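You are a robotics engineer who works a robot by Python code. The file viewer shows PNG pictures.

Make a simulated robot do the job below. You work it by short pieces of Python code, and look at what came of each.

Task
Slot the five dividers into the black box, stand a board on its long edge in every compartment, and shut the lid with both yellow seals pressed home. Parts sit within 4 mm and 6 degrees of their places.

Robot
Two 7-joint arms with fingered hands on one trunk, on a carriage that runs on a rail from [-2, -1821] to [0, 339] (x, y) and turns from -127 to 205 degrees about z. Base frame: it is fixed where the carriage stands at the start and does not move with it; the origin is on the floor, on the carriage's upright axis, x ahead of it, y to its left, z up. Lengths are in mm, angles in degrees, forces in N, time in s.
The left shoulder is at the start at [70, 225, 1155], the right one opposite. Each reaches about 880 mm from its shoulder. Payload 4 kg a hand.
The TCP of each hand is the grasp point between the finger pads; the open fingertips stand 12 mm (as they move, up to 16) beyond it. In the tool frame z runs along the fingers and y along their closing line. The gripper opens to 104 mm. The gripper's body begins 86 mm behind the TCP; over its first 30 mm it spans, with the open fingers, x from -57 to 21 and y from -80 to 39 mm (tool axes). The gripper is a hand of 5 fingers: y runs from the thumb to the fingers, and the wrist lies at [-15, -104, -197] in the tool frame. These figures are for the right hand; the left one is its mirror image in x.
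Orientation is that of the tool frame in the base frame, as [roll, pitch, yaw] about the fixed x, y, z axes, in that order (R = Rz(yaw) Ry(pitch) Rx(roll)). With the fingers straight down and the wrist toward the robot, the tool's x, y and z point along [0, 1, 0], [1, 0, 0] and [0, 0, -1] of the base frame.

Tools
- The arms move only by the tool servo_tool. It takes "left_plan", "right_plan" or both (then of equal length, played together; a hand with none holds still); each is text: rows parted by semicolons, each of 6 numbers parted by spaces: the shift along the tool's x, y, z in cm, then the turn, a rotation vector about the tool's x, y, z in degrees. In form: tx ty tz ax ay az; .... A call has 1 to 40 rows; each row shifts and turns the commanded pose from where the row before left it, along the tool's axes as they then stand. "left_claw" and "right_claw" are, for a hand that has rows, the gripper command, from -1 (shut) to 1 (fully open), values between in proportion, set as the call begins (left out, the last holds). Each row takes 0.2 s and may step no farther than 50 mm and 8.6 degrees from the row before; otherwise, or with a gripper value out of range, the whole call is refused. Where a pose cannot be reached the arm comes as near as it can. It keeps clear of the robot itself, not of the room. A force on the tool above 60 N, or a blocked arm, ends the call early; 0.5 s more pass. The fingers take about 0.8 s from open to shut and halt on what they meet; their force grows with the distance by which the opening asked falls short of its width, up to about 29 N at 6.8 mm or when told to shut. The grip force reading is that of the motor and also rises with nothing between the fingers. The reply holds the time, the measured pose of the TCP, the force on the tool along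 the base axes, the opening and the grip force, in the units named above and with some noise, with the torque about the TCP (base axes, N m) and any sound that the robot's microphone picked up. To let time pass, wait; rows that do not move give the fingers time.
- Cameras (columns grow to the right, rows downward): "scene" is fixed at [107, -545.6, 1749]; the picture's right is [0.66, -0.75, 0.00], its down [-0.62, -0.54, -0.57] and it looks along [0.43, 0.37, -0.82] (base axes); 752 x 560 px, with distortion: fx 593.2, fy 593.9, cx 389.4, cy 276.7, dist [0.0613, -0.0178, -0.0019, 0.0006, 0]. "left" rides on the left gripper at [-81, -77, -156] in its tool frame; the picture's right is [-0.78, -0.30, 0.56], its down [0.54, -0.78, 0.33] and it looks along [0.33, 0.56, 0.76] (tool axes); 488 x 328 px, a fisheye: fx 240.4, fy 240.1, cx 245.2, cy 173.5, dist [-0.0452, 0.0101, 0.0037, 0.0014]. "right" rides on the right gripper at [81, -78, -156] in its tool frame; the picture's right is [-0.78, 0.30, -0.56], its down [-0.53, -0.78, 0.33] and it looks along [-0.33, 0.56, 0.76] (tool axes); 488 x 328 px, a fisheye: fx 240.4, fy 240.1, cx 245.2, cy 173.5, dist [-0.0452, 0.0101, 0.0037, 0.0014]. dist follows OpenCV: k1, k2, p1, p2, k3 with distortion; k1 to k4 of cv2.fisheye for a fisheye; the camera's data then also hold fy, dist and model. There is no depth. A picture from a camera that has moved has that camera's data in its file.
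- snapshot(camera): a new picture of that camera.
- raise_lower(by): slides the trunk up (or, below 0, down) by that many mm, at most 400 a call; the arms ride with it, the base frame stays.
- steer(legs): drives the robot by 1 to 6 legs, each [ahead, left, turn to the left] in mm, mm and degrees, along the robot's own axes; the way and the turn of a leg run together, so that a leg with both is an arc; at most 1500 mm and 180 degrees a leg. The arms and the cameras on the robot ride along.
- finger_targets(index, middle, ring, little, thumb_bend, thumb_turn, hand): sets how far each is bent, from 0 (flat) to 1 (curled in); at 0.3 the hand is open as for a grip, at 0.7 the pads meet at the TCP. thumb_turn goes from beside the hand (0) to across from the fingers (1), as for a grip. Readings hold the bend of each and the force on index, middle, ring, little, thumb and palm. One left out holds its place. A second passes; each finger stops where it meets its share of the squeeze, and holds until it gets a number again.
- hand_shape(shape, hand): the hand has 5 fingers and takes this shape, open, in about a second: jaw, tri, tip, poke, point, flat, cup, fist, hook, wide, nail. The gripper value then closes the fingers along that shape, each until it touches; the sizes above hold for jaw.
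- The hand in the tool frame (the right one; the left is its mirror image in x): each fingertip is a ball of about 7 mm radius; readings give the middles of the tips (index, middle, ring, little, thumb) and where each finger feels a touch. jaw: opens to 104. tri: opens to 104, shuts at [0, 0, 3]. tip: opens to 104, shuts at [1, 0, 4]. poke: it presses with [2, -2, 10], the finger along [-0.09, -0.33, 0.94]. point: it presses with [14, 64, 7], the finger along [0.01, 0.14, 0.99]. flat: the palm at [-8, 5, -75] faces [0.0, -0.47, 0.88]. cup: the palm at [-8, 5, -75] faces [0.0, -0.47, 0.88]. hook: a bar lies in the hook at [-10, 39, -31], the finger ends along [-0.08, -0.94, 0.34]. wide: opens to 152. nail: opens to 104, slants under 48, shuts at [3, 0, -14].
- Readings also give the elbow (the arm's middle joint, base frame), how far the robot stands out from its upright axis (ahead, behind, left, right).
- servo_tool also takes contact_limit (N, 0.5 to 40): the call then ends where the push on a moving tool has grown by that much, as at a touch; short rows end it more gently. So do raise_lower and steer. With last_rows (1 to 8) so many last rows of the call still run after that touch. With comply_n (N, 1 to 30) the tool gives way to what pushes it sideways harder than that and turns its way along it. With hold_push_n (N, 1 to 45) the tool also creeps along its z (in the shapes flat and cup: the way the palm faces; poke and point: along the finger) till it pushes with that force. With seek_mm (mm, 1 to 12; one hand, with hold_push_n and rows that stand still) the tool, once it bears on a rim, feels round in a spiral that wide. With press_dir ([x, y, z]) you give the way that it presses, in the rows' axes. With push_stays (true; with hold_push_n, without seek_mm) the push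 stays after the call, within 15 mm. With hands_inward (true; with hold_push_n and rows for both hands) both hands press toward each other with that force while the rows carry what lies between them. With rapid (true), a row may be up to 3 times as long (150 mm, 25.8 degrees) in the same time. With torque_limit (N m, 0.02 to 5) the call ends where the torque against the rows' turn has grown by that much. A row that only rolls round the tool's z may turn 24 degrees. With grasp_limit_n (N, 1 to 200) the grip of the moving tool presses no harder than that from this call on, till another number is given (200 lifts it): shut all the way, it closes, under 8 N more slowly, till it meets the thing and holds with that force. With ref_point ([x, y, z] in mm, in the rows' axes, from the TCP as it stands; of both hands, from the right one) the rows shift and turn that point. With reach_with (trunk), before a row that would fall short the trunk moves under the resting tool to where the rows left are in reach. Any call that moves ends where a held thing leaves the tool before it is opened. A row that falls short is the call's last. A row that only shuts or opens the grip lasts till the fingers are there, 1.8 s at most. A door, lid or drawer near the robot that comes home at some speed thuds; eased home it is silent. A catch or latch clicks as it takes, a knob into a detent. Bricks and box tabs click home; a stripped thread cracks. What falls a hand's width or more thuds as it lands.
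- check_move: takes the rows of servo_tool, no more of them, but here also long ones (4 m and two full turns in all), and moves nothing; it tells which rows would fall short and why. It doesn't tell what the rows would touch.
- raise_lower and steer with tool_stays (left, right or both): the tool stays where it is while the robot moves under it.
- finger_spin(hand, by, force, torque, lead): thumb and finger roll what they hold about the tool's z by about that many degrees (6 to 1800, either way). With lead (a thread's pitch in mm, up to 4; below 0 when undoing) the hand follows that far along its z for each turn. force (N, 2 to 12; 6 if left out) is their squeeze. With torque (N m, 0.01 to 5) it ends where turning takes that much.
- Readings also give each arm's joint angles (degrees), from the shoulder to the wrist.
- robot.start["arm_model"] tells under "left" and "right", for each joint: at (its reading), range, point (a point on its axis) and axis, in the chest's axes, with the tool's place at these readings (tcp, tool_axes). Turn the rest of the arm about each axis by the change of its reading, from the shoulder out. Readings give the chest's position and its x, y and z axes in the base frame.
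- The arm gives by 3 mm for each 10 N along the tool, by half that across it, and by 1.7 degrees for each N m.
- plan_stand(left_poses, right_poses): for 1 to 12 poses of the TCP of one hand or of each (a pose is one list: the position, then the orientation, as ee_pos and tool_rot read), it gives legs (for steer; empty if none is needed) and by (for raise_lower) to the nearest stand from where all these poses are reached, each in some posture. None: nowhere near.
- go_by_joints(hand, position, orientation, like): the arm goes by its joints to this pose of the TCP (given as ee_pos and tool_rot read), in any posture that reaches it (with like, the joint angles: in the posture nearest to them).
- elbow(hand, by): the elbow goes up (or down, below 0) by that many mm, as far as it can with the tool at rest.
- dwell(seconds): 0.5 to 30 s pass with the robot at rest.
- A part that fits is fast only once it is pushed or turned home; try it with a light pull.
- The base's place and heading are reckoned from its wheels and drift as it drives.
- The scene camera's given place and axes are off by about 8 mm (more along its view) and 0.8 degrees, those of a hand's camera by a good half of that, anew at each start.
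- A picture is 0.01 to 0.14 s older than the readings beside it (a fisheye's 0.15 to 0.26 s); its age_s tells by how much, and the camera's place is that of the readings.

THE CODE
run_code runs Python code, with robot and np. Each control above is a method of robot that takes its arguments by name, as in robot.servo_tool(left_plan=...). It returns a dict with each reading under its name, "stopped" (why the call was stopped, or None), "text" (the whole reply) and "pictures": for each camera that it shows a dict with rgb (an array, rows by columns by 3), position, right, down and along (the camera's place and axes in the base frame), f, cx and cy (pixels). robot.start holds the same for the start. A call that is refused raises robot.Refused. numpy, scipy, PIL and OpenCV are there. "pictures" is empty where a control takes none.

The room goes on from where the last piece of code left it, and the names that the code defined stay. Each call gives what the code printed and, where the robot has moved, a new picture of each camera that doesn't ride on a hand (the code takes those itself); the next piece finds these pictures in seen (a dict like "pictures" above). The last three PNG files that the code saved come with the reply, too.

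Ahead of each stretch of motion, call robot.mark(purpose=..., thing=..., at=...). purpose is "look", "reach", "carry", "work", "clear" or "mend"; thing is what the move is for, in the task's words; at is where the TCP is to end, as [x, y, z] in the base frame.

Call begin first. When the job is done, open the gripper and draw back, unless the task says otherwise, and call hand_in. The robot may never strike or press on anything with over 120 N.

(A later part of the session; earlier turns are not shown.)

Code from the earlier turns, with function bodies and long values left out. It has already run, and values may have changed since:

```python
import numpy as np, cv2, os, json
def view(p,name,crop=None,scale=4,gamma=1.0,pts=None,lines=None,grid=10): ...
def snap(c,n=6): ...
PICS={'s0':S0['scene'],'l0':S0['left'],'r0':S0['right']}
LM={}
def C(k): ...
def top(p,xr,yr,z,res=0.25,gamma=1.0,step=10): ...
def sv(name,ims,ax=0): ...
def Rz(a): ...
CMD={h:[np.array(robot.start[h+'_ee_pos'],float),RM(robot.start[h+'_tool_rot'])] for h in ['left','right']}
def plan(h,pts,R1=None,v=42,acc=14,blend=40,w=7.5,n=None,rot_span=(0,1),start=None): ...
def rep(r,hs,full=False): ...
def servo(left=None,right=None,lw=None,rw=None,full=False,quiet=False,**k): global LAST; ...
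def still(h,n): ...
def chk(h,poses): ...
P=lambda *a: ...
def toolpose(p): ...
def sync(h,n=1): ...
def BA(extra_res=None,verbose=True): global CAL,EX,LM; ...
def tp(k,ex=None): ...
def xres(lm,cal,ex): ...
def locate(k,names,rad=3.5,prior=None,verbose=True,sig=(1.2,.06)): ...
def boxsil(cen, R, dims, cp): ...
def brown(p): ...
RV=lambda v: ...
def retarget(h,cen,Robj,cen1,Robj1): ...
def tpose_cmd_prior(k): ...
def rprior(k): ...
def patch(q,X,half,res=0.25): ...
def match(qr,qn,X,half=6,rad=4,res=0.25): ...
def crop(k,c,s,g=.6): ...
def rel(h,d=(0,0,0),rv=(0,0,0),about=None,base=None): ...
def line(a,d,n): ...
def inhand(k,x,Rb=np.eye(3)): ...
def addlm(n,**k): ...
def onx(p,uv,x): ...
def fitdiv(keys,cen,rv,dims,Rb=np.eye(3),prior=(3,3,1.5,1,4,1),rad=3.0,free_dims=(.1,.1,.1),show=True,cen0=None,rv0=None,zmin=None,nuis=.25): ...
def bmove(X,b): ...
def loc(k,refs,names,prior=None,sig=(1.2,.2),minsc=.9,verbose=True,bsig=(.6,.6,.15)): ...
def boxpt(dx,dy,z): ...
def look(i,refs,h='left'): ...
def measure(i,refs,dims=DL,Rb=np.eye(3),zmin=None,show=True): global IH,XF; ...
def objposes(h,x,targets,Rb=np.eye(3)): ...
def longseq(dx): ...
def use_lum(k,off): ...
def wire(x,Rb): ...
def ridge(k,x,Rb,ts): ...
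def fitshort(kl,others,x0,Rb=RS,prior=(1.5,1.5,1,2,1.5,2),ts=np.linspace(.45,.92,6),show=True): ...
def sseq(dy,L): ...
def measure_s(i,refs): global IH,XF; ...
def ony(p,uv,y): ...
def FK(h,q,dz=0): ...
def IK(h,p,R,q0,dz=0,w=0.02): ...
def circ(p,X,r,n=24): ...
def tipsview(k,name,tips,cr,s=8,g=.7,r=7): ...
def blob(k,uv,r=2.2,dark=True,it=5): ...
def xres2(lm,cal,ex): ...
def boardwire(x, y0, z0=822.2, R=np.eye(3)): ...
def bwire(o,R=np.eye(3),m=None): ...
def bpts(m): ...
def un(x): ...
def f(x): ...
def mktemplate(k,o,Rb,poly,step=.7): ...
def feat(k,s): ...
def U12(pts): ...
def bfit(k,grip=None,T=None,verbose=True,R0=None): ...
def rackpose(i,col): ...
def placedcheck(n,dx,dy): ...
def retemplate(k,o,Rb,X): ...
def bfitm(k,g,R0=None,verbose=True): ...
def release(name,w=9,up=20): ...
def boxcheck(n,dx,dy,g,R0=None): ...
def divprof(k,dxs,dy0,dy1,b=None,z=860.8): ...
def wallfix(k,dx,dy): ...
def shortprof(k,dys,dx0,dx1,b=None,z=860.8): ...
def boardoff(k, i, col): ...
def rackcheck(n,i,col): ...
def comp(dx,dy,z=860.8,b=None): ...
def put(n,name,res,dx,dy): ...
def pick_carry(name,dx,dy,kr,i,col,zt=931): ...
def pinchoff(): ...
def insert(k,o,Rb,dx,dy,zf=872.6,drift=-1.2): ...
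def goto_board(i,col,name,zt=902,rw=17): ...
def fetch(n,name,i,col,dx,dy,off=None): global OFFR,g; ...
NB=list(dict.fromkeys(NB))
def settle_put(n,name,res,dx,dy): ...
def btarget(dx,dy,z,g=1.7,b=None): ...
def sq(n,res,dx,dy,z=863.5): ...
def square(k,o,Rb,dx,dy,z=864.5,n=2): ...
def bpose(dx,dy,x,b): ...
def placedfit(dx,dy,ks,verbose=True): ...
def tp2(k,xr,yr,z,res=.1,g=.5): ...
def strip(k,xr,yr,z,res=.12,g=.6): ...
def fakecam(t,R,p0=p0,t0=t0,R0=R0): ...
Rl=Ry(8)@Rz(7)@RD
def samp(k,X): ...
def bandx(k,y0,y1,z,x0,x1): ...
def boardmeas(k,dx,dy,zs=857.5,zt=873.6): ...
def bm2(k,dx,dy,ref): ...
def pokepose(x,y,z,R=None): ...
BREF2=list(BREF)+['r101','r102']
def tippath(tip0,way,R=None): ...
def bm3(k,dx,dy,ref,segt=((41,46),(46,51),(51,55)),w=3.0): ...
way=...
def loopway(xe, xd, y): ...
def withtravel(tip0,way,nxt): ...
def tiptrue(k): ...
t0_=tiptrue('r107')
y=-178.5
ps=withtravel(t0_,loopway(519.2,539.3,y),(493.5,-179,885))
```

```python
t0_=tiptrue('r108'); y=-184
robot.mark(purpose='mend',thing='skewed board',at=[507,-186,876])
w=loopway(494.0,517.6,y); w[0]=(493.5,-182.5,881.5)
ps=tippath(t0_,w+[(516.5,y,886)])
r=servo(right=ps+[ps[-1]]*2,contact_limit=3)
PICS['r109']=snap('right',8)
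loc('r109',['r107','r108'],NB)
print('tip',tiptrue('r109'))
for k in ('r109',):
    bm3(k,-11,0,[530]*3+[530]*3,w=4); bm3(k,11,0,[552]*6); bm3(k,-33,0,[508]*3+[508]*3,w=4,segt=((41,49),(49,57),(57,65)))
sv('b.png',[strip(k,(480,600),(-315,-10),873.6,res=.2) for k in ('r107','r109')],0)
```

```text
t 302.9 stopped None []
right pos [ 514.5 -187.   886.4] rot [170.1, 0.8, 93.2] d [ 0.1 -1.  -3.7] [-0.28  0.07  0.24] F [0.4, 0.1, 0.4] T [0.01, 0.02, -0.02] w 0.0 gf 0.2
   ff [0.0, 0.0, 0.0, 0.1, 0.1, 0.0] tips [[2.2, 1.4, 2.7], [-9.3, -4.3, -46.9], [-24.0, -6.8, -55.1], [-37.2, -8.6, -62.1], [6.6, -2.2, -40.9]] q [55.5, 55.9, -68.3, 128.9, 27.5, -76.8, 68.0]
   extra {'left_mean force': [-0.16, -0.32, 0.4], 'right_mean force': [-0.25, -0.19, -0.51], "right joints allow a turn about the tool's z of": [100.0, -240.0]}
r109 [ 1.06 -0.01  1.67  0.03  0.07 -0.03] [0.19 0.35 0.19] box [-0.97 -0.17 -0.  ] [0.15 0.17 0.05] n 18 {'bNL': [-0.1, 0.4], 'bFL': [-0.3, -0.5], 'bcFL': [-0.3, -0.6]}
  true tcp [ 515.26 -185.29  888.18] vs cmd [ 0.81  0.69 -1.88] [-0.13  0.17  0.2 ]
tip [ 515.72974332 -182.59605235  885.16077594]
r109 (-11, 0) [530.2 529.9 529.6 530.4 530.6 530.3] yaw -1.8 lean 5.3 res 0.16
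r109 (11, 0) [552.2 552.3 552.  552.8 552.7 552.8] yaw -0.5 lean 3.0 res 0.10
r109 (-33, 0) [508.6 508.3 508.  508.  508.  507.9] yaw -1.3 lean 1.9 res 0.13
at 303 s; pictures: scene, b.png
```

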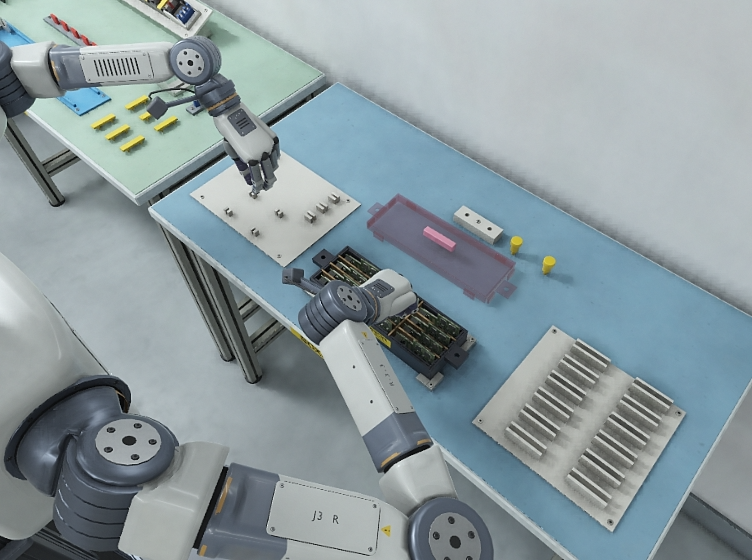

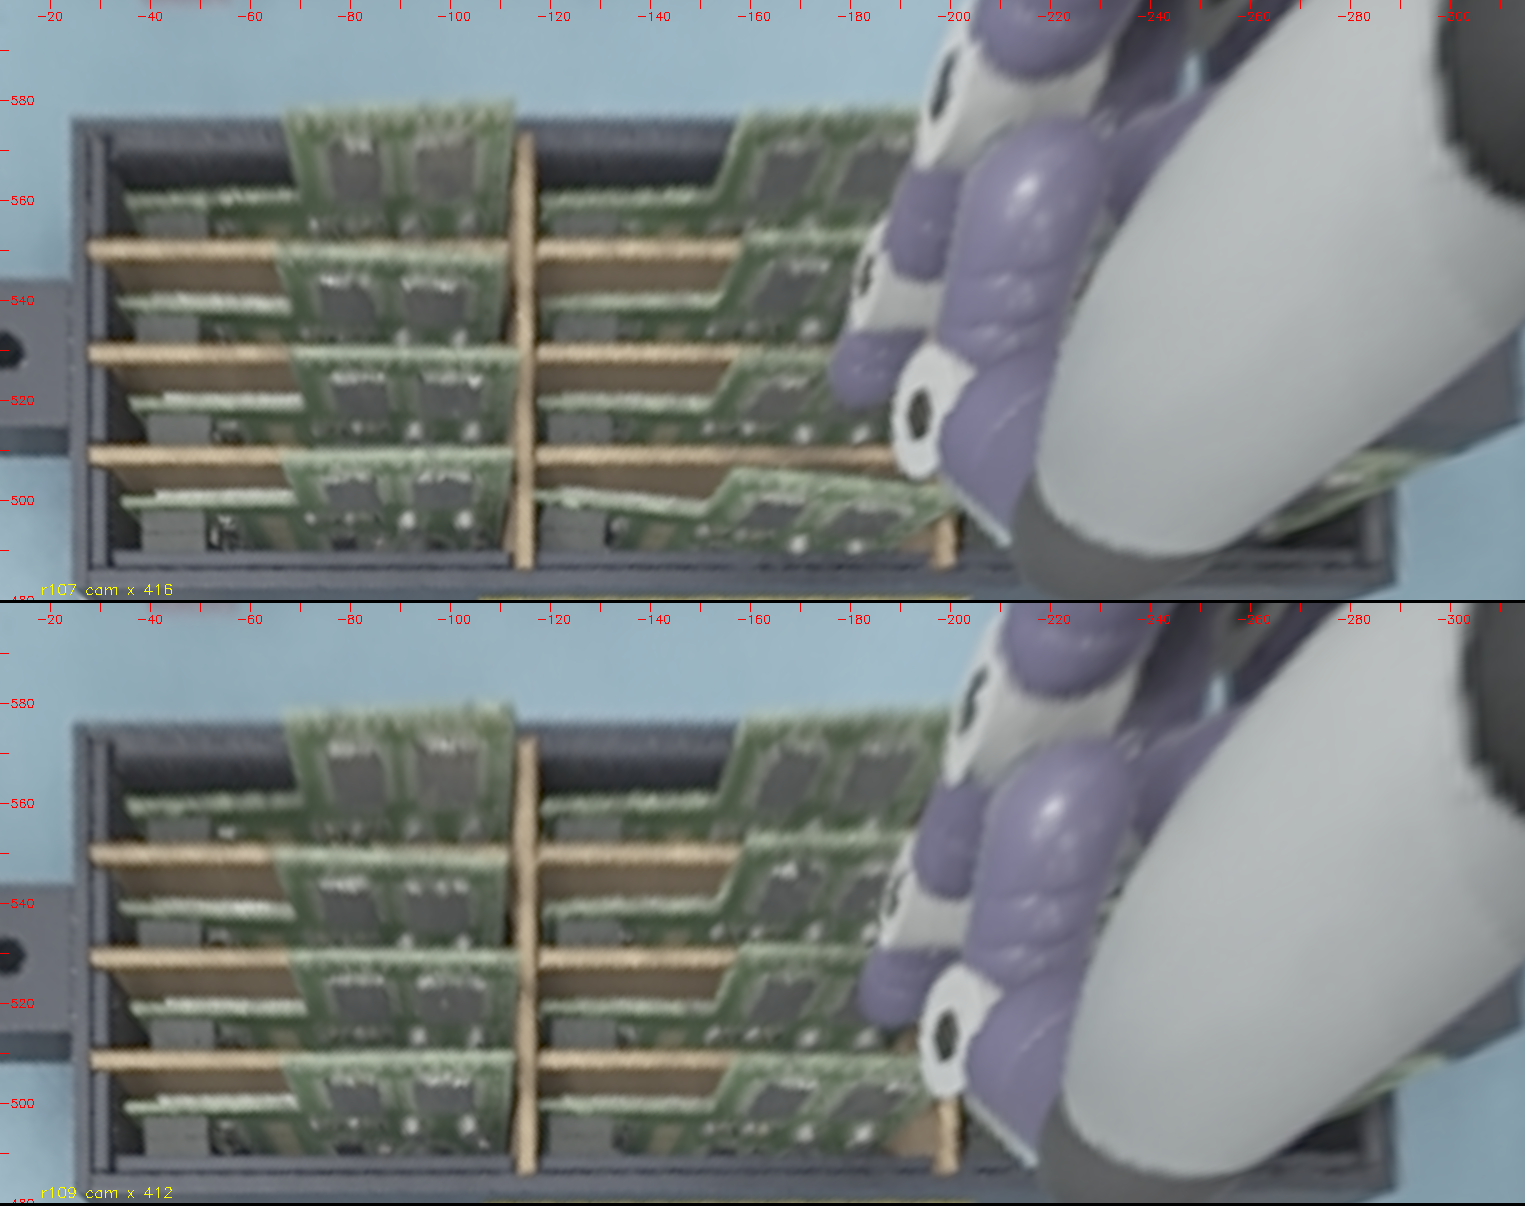

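```python
t0_=tiptrue('r109'); y=-180
robot.mark(purpose='mend',thing='leaning board',at=[550,-182,876])
w=[(524,-182,886.5),(536,-181,886.5),(542,-180,885)]+loopway(543.5,561.2,y)
ps=withtravel(t0_,w,(539.5,-88,886))
print(len(ps))
r=servo(right=ps+[ps[-1]]*2,contact_limit=3)
PICS['r110']=snap('right',8)
loc('r110',['r107','r57','r58','r64'],NB)
print('tip',tiptrue('r110'))
view(C('r110'),'a.png',scale=3,gamma=0.7,pts=[tiptrue('r110')])
for k in ('r110',):
    bm3(k,-11,91,[530]*3+[529]*3); bm3(k,11,91,[552]*3+[549]*3); bm3(k,33,91,[575]*3+[577]*3)
```

```text
31
t 313.1 stopped None []
right pos [538.3 -90.8 890.3] rot [170.1, 0.8, 93.1] d [ 0.1  0.6 -0.6] [-0.28  0.07  0.14] F [-0.4, 0.4, 0.0] T [0.0, 0.02, 0.0] w 0.0 gf 0.0
   ff [0.0, 0.0, 0.0, 0.1, 0.0, 0.0] tips [[2.2, 1.4, 2.7], [-9.3, -4.3, -46.9], [-24.0, -6.8, -55.1], [-37.2, -8.6, -62.1], [6.6, -2.2, -40.9]] q [60.3, 37.5, -72.5, 120.9, 24.2, -86.7, 71.5]
   extra {'left_mean force': [0.26, 0.6, -0.13], 'right_mean force': [-0.21, 0.17, -0.09], "right joints allow a turn about the tool's z of": [90.0, -240.0]}
r110 [ 0.6   1.03 -0.32  0.03 -0.05  0.02] [0.29 0.45 0.46] box [-0.35  0.14  0.12] [0.39 0.27 0.13] n 8 {'kNLe': [-0.1, -0.4]}
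  true tcp [538.87 -90.9  889.25] vs cmd [ 0.65  0.49 -1.64] [-0.19  0.18  0.2 ]
tip [539.34017697 -88.20836841 886.23066224]
r110 (-11, 91) [530.  530.  529.6 529.1 528.8 528.8] yaw -1.5 lean -0.5 res 0.12
r110 (11, 91) [551.8 551.6 551.  549.  548.8 549. ] yaw -2.3 lean -4.2 res 0.20
r110 (33, 91) [575.  575.2 575.4 577.4 577.7 577.5] yaw 1.3 lean 5.7 res 0.19
at 313 s; pictures: scene, a.png
```

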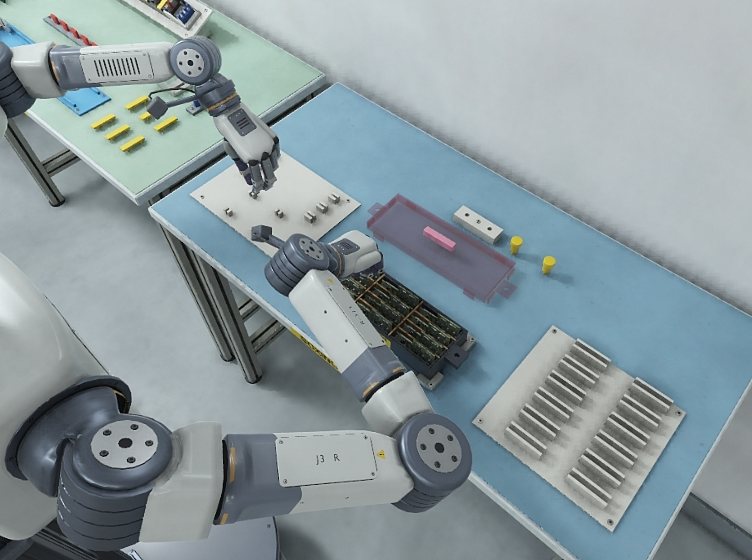

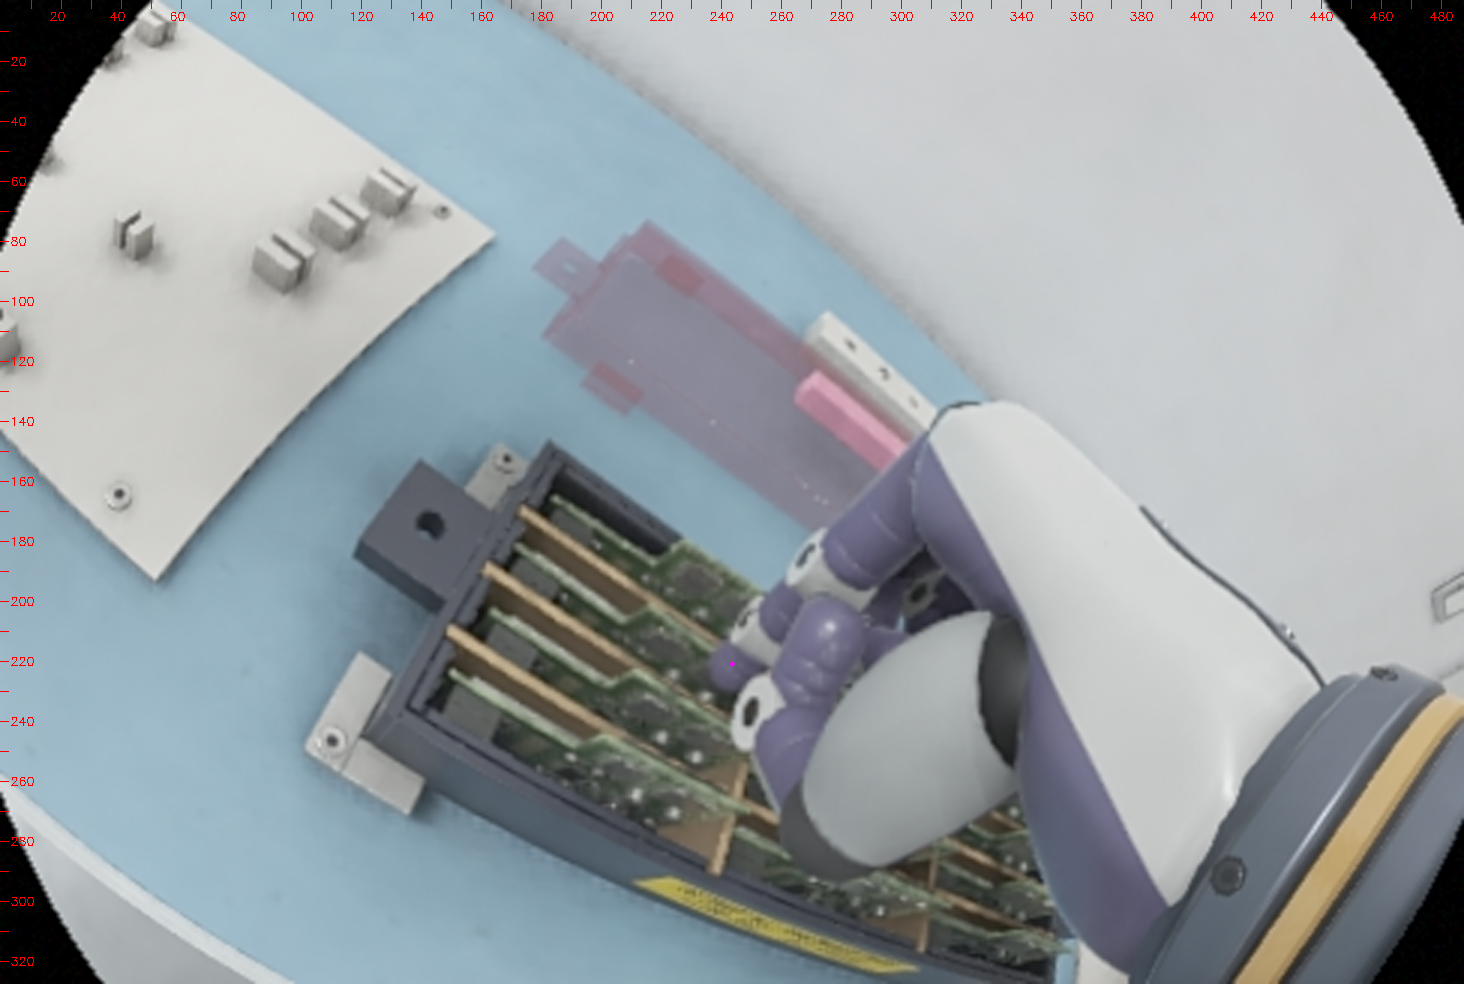

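```python
t0_=tiptrue('r110'); y=-88.5
robot.mark(purpose='mend',thing='leaning board',at=[550,-91,876])
ps=tippath(t0_,loopway(540.2,561.2,y))
r=servo(right=ps,contact_limit=3)
if not r['stopped']:
    tgt=P(598,-218,899)
    robot.mark(purpose='look',thing='boards in the box',at=tgt.tolist())
    ps=plan('right',[CMD['right'][0]+P(1,0,13),tgt],Rl,blend=12)
    r=servo(right=ps+[ps[-1]]*2)
    PICS['r111']=snap('right',10)
    loc('r111',BREF2,NB)
    k='r111'
    sv('b.png',[strip(k,(480,600),(-315,-10),z,res=.2) for z in (873.6,857.5)])
    for dx in (-33,-11,11,33):
        for dy in (91,0,-91):
            x0=boxpt(dx,dy,0)[0]+1
            xs,yw,ln,e=bm2(k,dx,dy,[x0]*6 if dx<30 else [575]*3+[576.5]*3); print(dx,dy,xs.round(1),'yaw %.1f lean %.1f res %.2f'%(yw,ln,e))
```

```text
t 318.5 stopped None []
right pos [557.5 -91.1 886.1] rot [170.1, 0.8, 93.1] d [-0.8  0.6 -0.6] [-0.28  0.07  0.14] F [-0.1, 0.9, 0.2] T [-0.01, -0.01, 0.02] w 0.0 gf 0.0
   ff [0.1, 0.1, 0.0, 0.1, 0.0, 0.0] tips [[3.3, 0.3, 3.2], [-9.3, -4.3, -46.9], [-24.0, -6.8, -55.1], [-37.2, -8.6, -62.1], [6.6, -2.2, -40.9]] q [60.0, 36.4, -71.5, 116.7, 24.2, -84.2, 69.3]
   extra {"right joints allow a turn about the tool's z of": [100.0, -230.0]}
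t 320.3 stopped None []
right pos [ 598.4 -218.9  897.7] rot [-172.0, -0.6, 97.4] d [ 0.4 -0.9 -1.3] [-0.38  0.01  0.47] F [0.1, -0.2, 0.0] T [0.02, 0.02, 0.0] w 0.0 gf 0.1
   ff [0.1, 0.0, 0.0, 0.0, 0.0, 0.0] tips [[3.3, 0.3, 3.2], [-9.3, -4.3, -46.9], [-24.0, -6.8, -55.1], [-37.2, -8.6, -62.1], [6.6, -2.2, -40.9]] q [66.7, 47.6, -65.3, 99.3, 57.5, -76.4, 40.8]
   extra {'left_mean force': [-0.6, 0.32, -0.25], 'right_mean force': [-0.19, 0.28, 0.1], "right joints allow a turn about the tool's z of": [160.0, -130.0]}
r111 [ 0.07 -0.7  -0.43  0.1  -0.12  0.18] [0.64 0.49 0.46] box [-0.17 -0.48  0.06] [0.39 0.29 0.13] n 7 {}
  true tcp [ 600.22 -217.89  897.  ] vs cmd [ 2.22  0.11 -2.  ] [-0.2  -0.13  0.4 ]
-33 91 [508.2 508.4 508.6 507.8 508.  508.2] yaw 1.1 lean -4.3 res 0.02
-33 0 [508.7 508.6 508.5 507.8 507.6 507.5] yaw -0.7 lean -1.4 res 0.03
-33 -91 [509.  509.  508.9   nan   nan   nan] yaw nan lean nan res nan
-11 91 [530.  529.8 529.8 528.4 528.3 528.3] yaw -0.5 lean -4.1 res 0.05
-11 0 [530.4 530.2 530.1 529.6 529.5 529.3] yaw -0.6 lean -1.0 res 0.02
-11 -91 [530.8 530.6 530.5 529.6 529.3 529.2] yaw -1.0 lean -1.9 res 0.03
11 91 [552.  552.  552.  551.8 551.7 551.7] yaw -0.3 lean -0.2 res 0.02
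11 0 [552.3 552.3 552.2 552.1 552.1 552. ] yaw -0.3 lean -0.1 res 0.05
11 -91 [552.6 552.6 552.6 551.6 551.7 551.9] yaw 0.5 lean -4.5 res 0.08
33 91 [574.9 575.2 575.4 576.5 577.  577.6] yaw 2.2 lean 0.7 res 0.11
33 0 [575.3 575.7 576.  576.9 577.4 577.8] yaw 2.2 lean 0.2 res 0.01
33 -91 [575.6 575.8 576.  575.9 578.7 578.3] yaw 4.1 lean -4.7 res 1.06
at 320 s; pictures: scene, b.png
```

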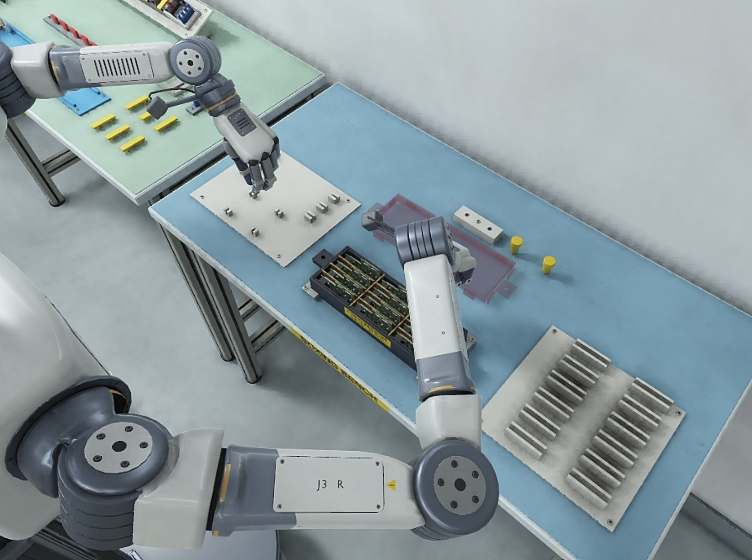

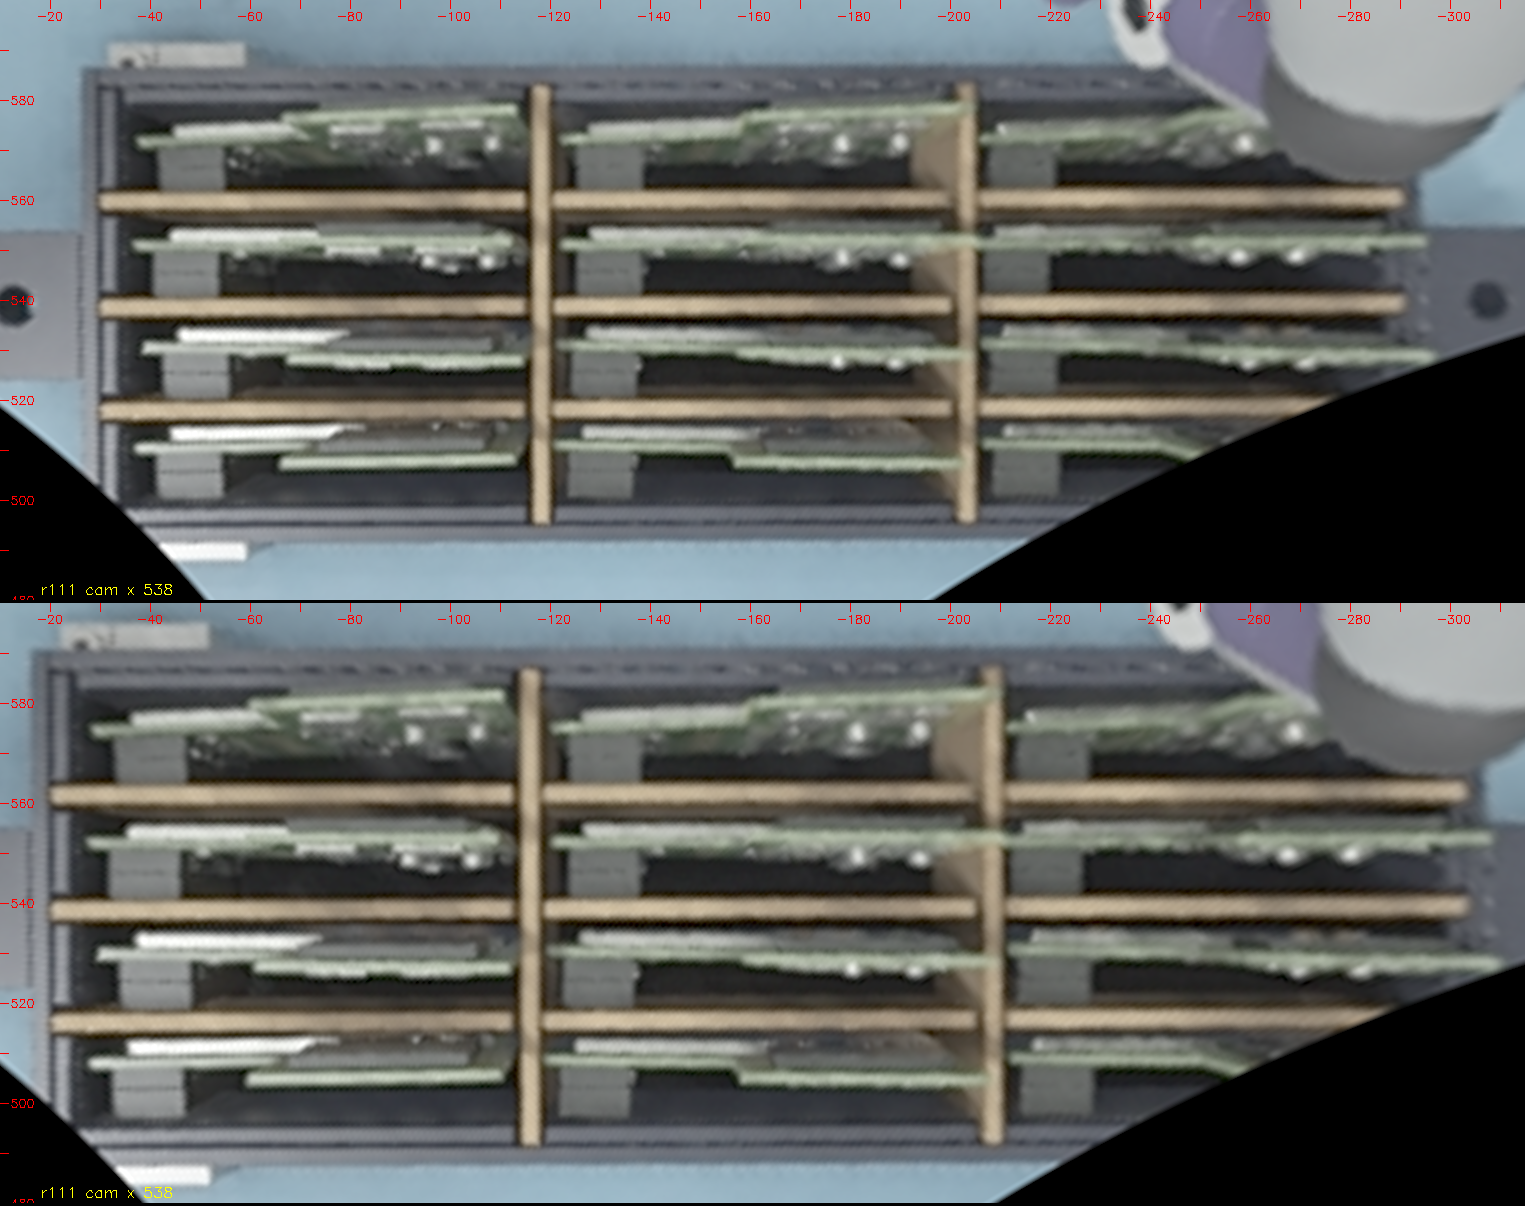

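```python
PICS['s111']=snap('scene',8); PICS['l111']=snap('left',6)
view(C('r111'),'a.png',crop=(90,0,370,210),scale=5,gamma=1.3)
sv('b.png',[top(C(k),(640,790),(-330,60),861,res=.26,gamma=1.3) for k in ('r111','r103')])
sv('c.png',[top(C(k),(640,790),(-330,60),827.6,res=.26,gamma=1.3) for k in ('r110','r103')])
print({n:np.round(LM[n],1) for n in LM})
```

```text
{'L1tr': array([610.4,  65.2, 860.9]), 'L2tr': array([645.5,  65.1, 860.9]), 'L3tr': array([680.2,  64.9, 860.8]), 'S2tf': array([587.7, 163.3, 860.9]), 'bFL': array([ 712.5, -411.2,  824.1]), 'bNL': array([ 488.1, -411.5,  824.3]), 'bcFL': array([ 722.4, -401.8,  822.2]), 'bcNL': array([ 478. , -402.3,  822.2]), 'boxFL': array([590.5, -19.2, 860.8]), 'boxFR': array([ 590.4, -305. ,  860.8]), 'dNL': array([501.5, 322.1, 824.2]), 'dNR': array([501.7,  85.3, 824.2]), 'dcFR': array([710.2,  59.4, 822.1]), 'dcNL': array([489.1, 349.2, 822.1]), 'dcNR': array([489.5,  58.1, 822. ]), 'earL': array([539.2,  -4.1, 861.6]), 'earR': array([ 539.9, -319.6,  861.6]), 'h1': array([ 820.8, -132.8,  838. ]), 'h2': array([ 821., -189.,  838.]), 'hm': array([ 820.8, -161.2,  838.8]), 'kFR': array([ 597.2, -313. ,  830.4]), 'kNL': array([481.7, -11.2, 830.4]), 'kNR': array([ 482.1, -312.9,  830.4]), 'lidL': array([690. , -43.2, 827.6]), 'lidR': array([ 705.7, -359. ,  827.6]), 'seal1': array([ 812.4, -254.3,  860.7]), 'seal2': array([ 812.2, -327.2,  860.7]), 'L1tl': array([609.9, 342. , 860.8]), 'S2tn': array([495.4, 163.4, 860.8]), 'kFL': array([598.6, -11.2, 830.5]), 'boxNL': array([488.7, -20.2, 860.8]), 'boxNR': array([ 489.3, -304.9,  860.8]), 'earRc': array([ 555.1, -332.7,  861.6]), 'earRc2': array([ 523.7, -332.4,  861.6]), 'gFR': array([ 585. , -207.8,  860.8]), 'gFL': array([ 585. , -116. ,  860.8]), 'kNRc': array([ 476.2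, -318. ,  828. ]), 'hdR': array([ 705.4, -235. ,  861.4]), 'hdL': array([ 702.4, -165.6,  860.6]), 'lidFR': array([ 756. , -341.5,  843.8]), 'blkFR': array([ 836.9, -211.1,  837.5]), 'blkFL': array([ 836.7, -110.8,  837.6]), 'labL': array([ 489. , -106.1,  853.7]), 'labR': array([ 489. , -216.4,  832.4]), 'kNRe': array([ 487. , -283.6,  828.5]), 'kNLe': array([476.2, -38.9, 828.5]), 'bNR': array([ 488.5, -644.2,  824.3])}
at 320 s; pictures: a.png, b.png, c.png
```

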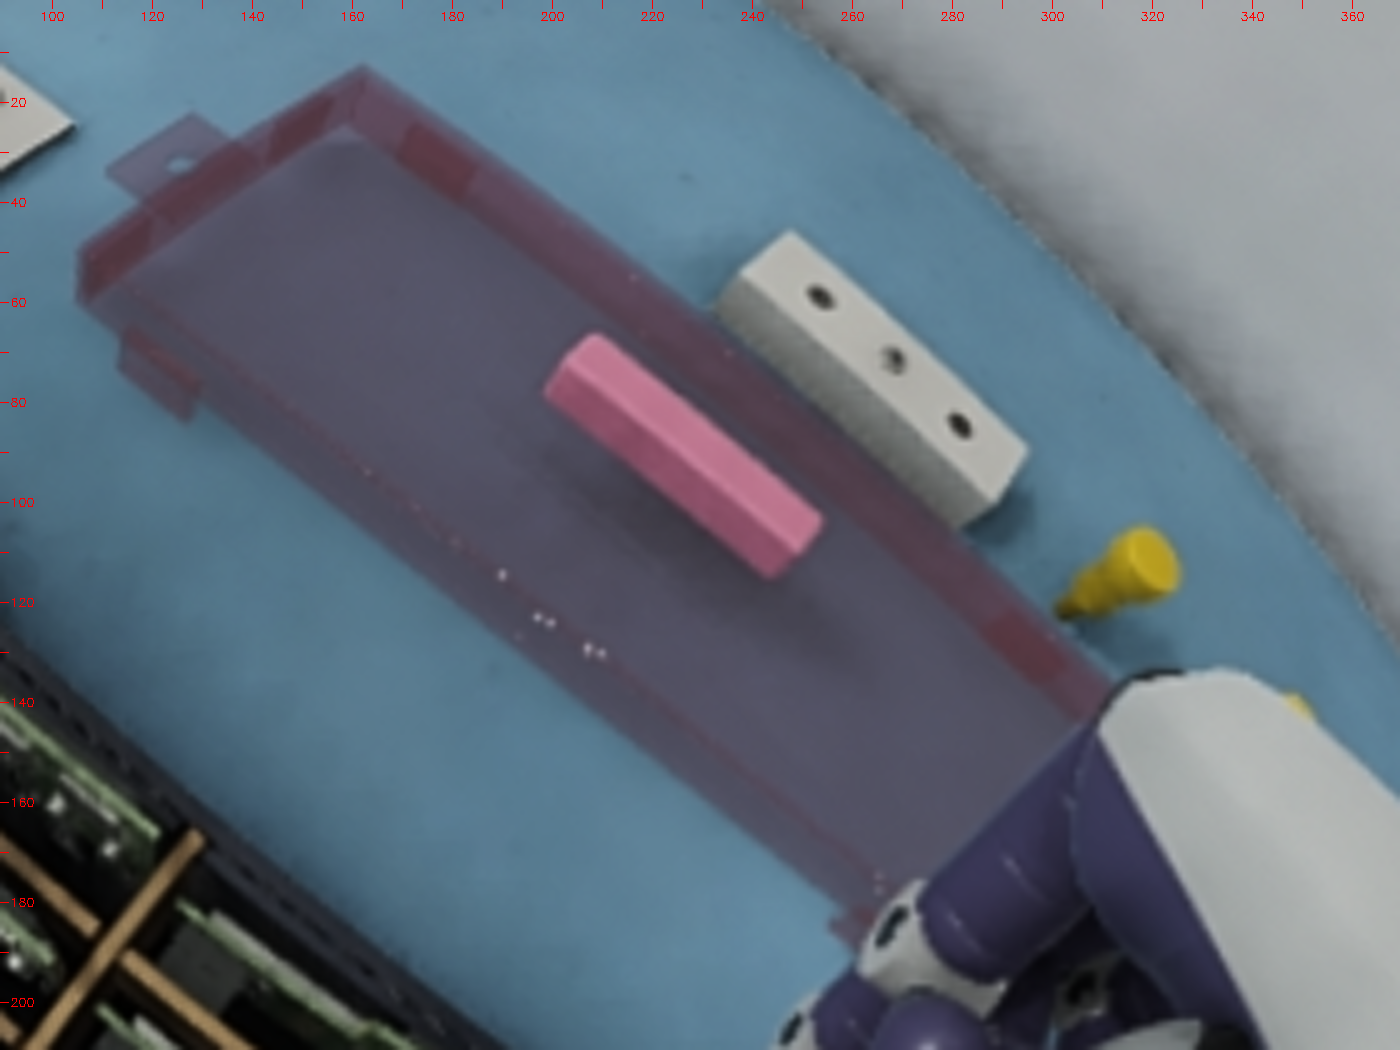

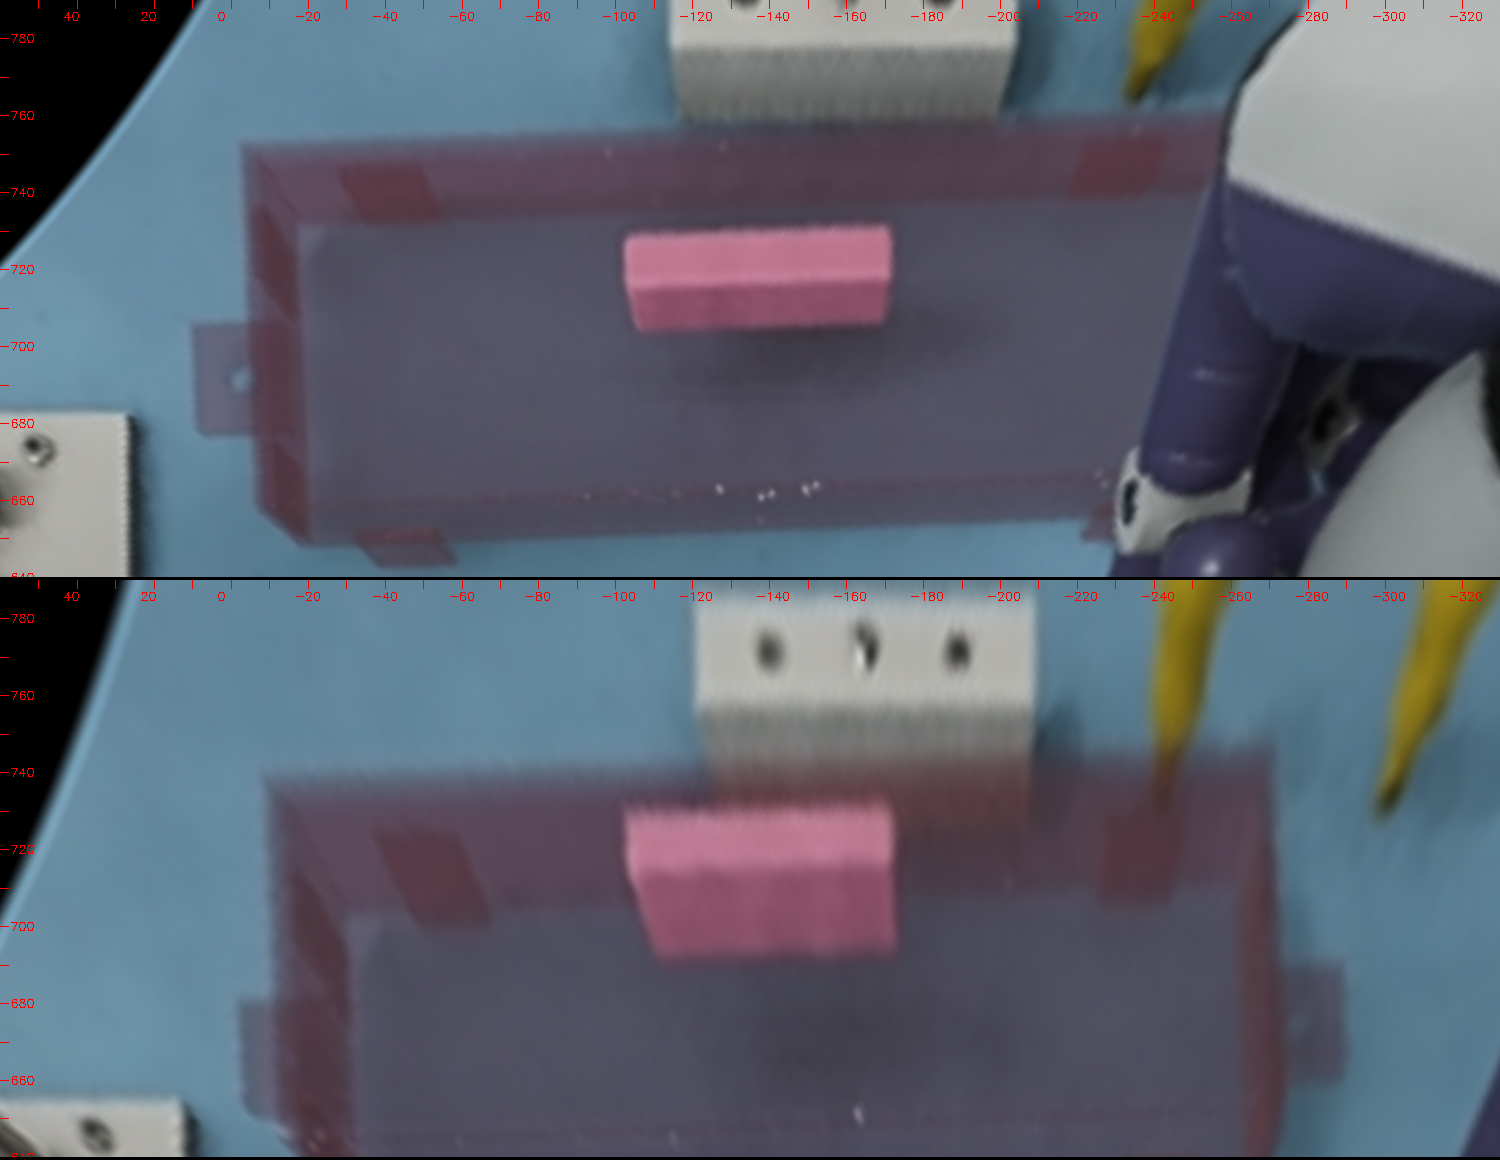

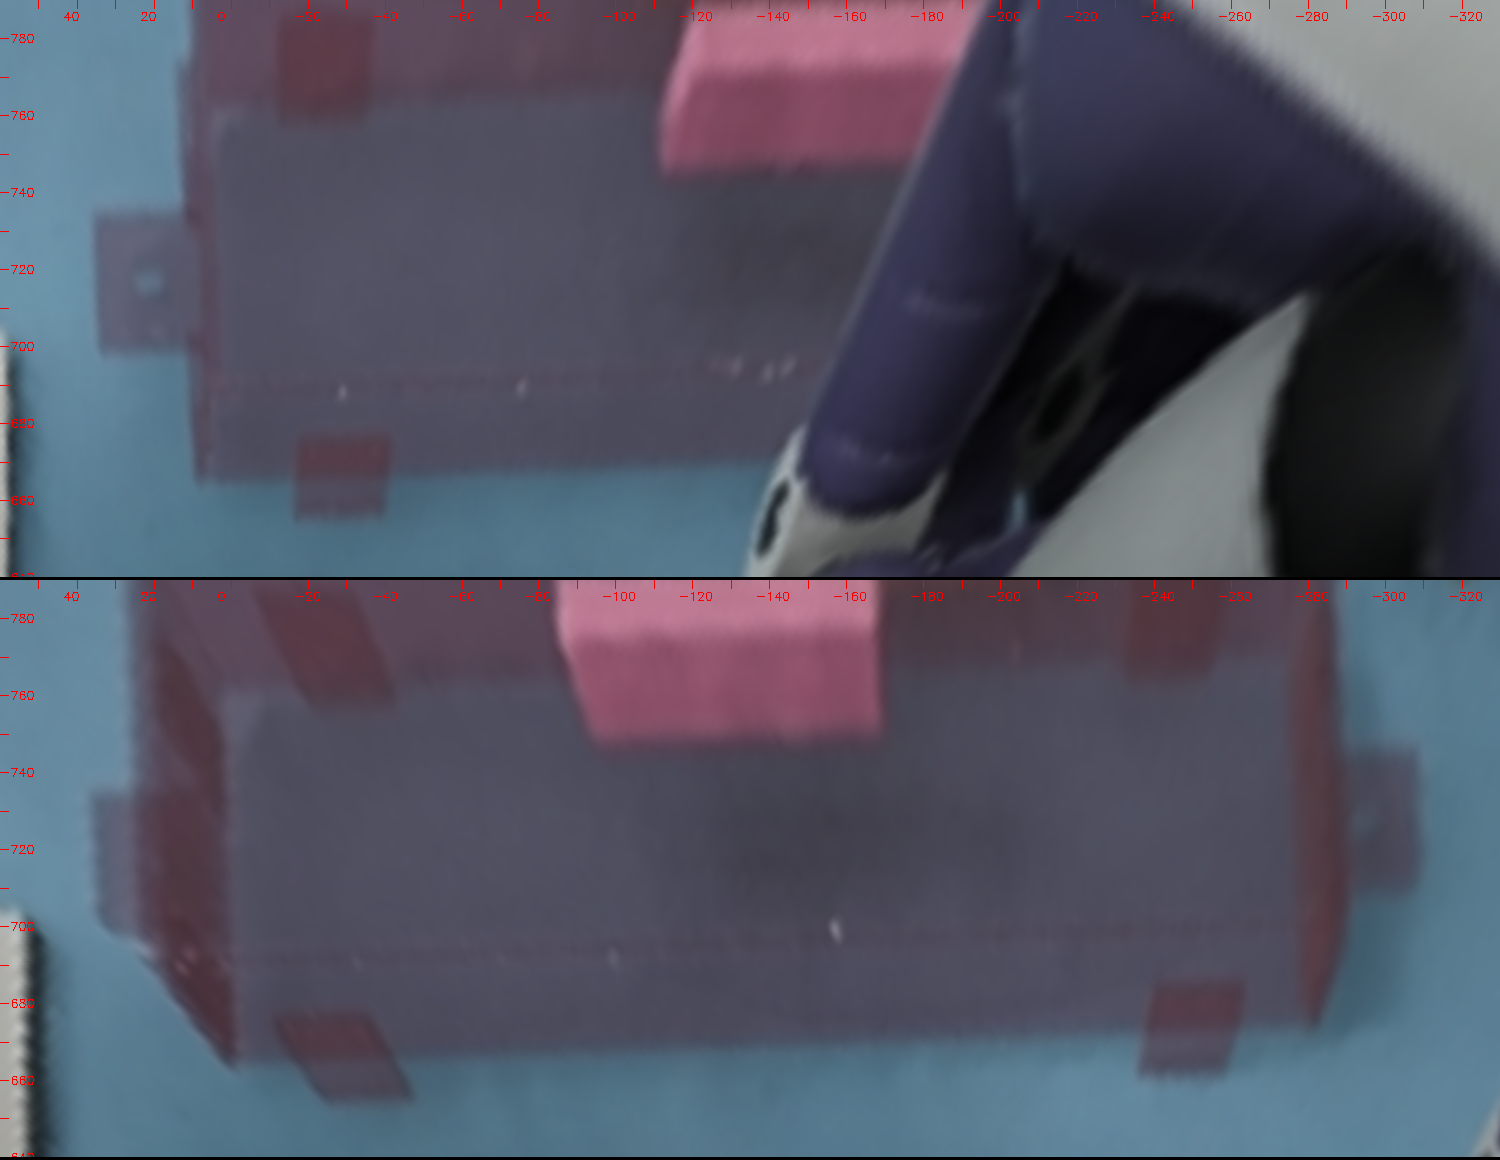

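```python
LIDM=dict(W=50.7,L=142.65,zb=0.,zt=17.5,hw=7.,hl=35.,zh=35.,ew=16.,el=172.,ez=3.,eh=158.,g0=99.,g1=123.,gx=53.,gz0=-6.,gz1=8.)
def lidsegs(m):
    W,L,zt=m['W'],m['L'],m['zt']; S={}
    S['nb']=((-W,-L,0),(-W,L,0)); S['nt']=((-W,-L,zt),(-W,L,zt)); S['ft']=((W,-L,zt),(W,L,zt)); S['fb']=((W,-L,0),(W,L,0))
    for s,n in ((1,'L'),(-1,'R')):
        S['t'+n]=((-W,s*L,zt),(W,s*L,zt)); S['b'+n]=((-W,s*L,0),(W,s*L,0)); S['vn'+n]=((-W,s*L,0),(-W,s*L,zt)); S['vf'+n]=((W,s*L,0),(W,s*L,zt))
        e,el,ez=m['ew'],m['el'],m['ez']
        S['en'+n]=((-e,s*L,0),(-e,s*el,0)); S['ef'+n]=((e,s*L,ez),(e,s*el,ez)); S['et'+n]=((-e,s*el,ez),(e,s*el,ez)); S['eb'+n]=((-e,s*el,0),(e,s*el,0))
        gx=m['gx']
        S['gb'+n]=((-gx,s*m['g0'],m['gz0']),(-gx,s*m['g1'],m['gz0'])); S['gt'+n]=((-W,s*m['g0'],m['gz1']),(-W,s*m['g1'],m['gz1']))
        S['g0'+n]=((-gx,s*m['g0'],m['gz0']),(-gx,s*m['g0'],m['gz1'])); S['g1'+n]=((-gx,s*m['g1'],m['gz0']),(-gx,s*m['g1'],m['gz1']))
        S['ht'+n]=((-m['hw'],s*m['hl'],m['zh']),(m['hw'],s*m['hl'],m['zh'])); S['hv'+n]=((-m['hw'],s*m['hl'],zt),(-m['hw'],s*m['hl'],m['zh']))
    h,l=m['hw'],m['hl']
    S['hn']=((-h,-l,m['zh']),(-h,l,m['zh'])); S['hf']=((h,-l,m['zh']),(h,l,m['zh'])); S['hb']=((-h,-l,zt),(-h,l,zt))
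    return {k:np.array(v,float) for k,v in S.items()}
def lidlines(o,R,m=None,names=None):
    S=lidsegs(LIDM if m is None else m); return [o+S[n]@R.T for n in (S if names is None else names)]
LO=P(722.3,-137,826.2); LR=Rz(1.9)
view(C('r111'),'a.png',crop=(90,0,370,210),scale=5,gamma=1.1,lines=lidlines(LO,LR))
view(C('r103'),'b.png',crop=(85,0,310,160),scale=6,gamma=1.1,lines=lidlines(LO,LR))
view(C('r110'),'c.png',crop=(165,60,320,190),scale=8,gamma=1.1)
```

```text
at 320 s; pictures: a.png, b.png, c.png
```

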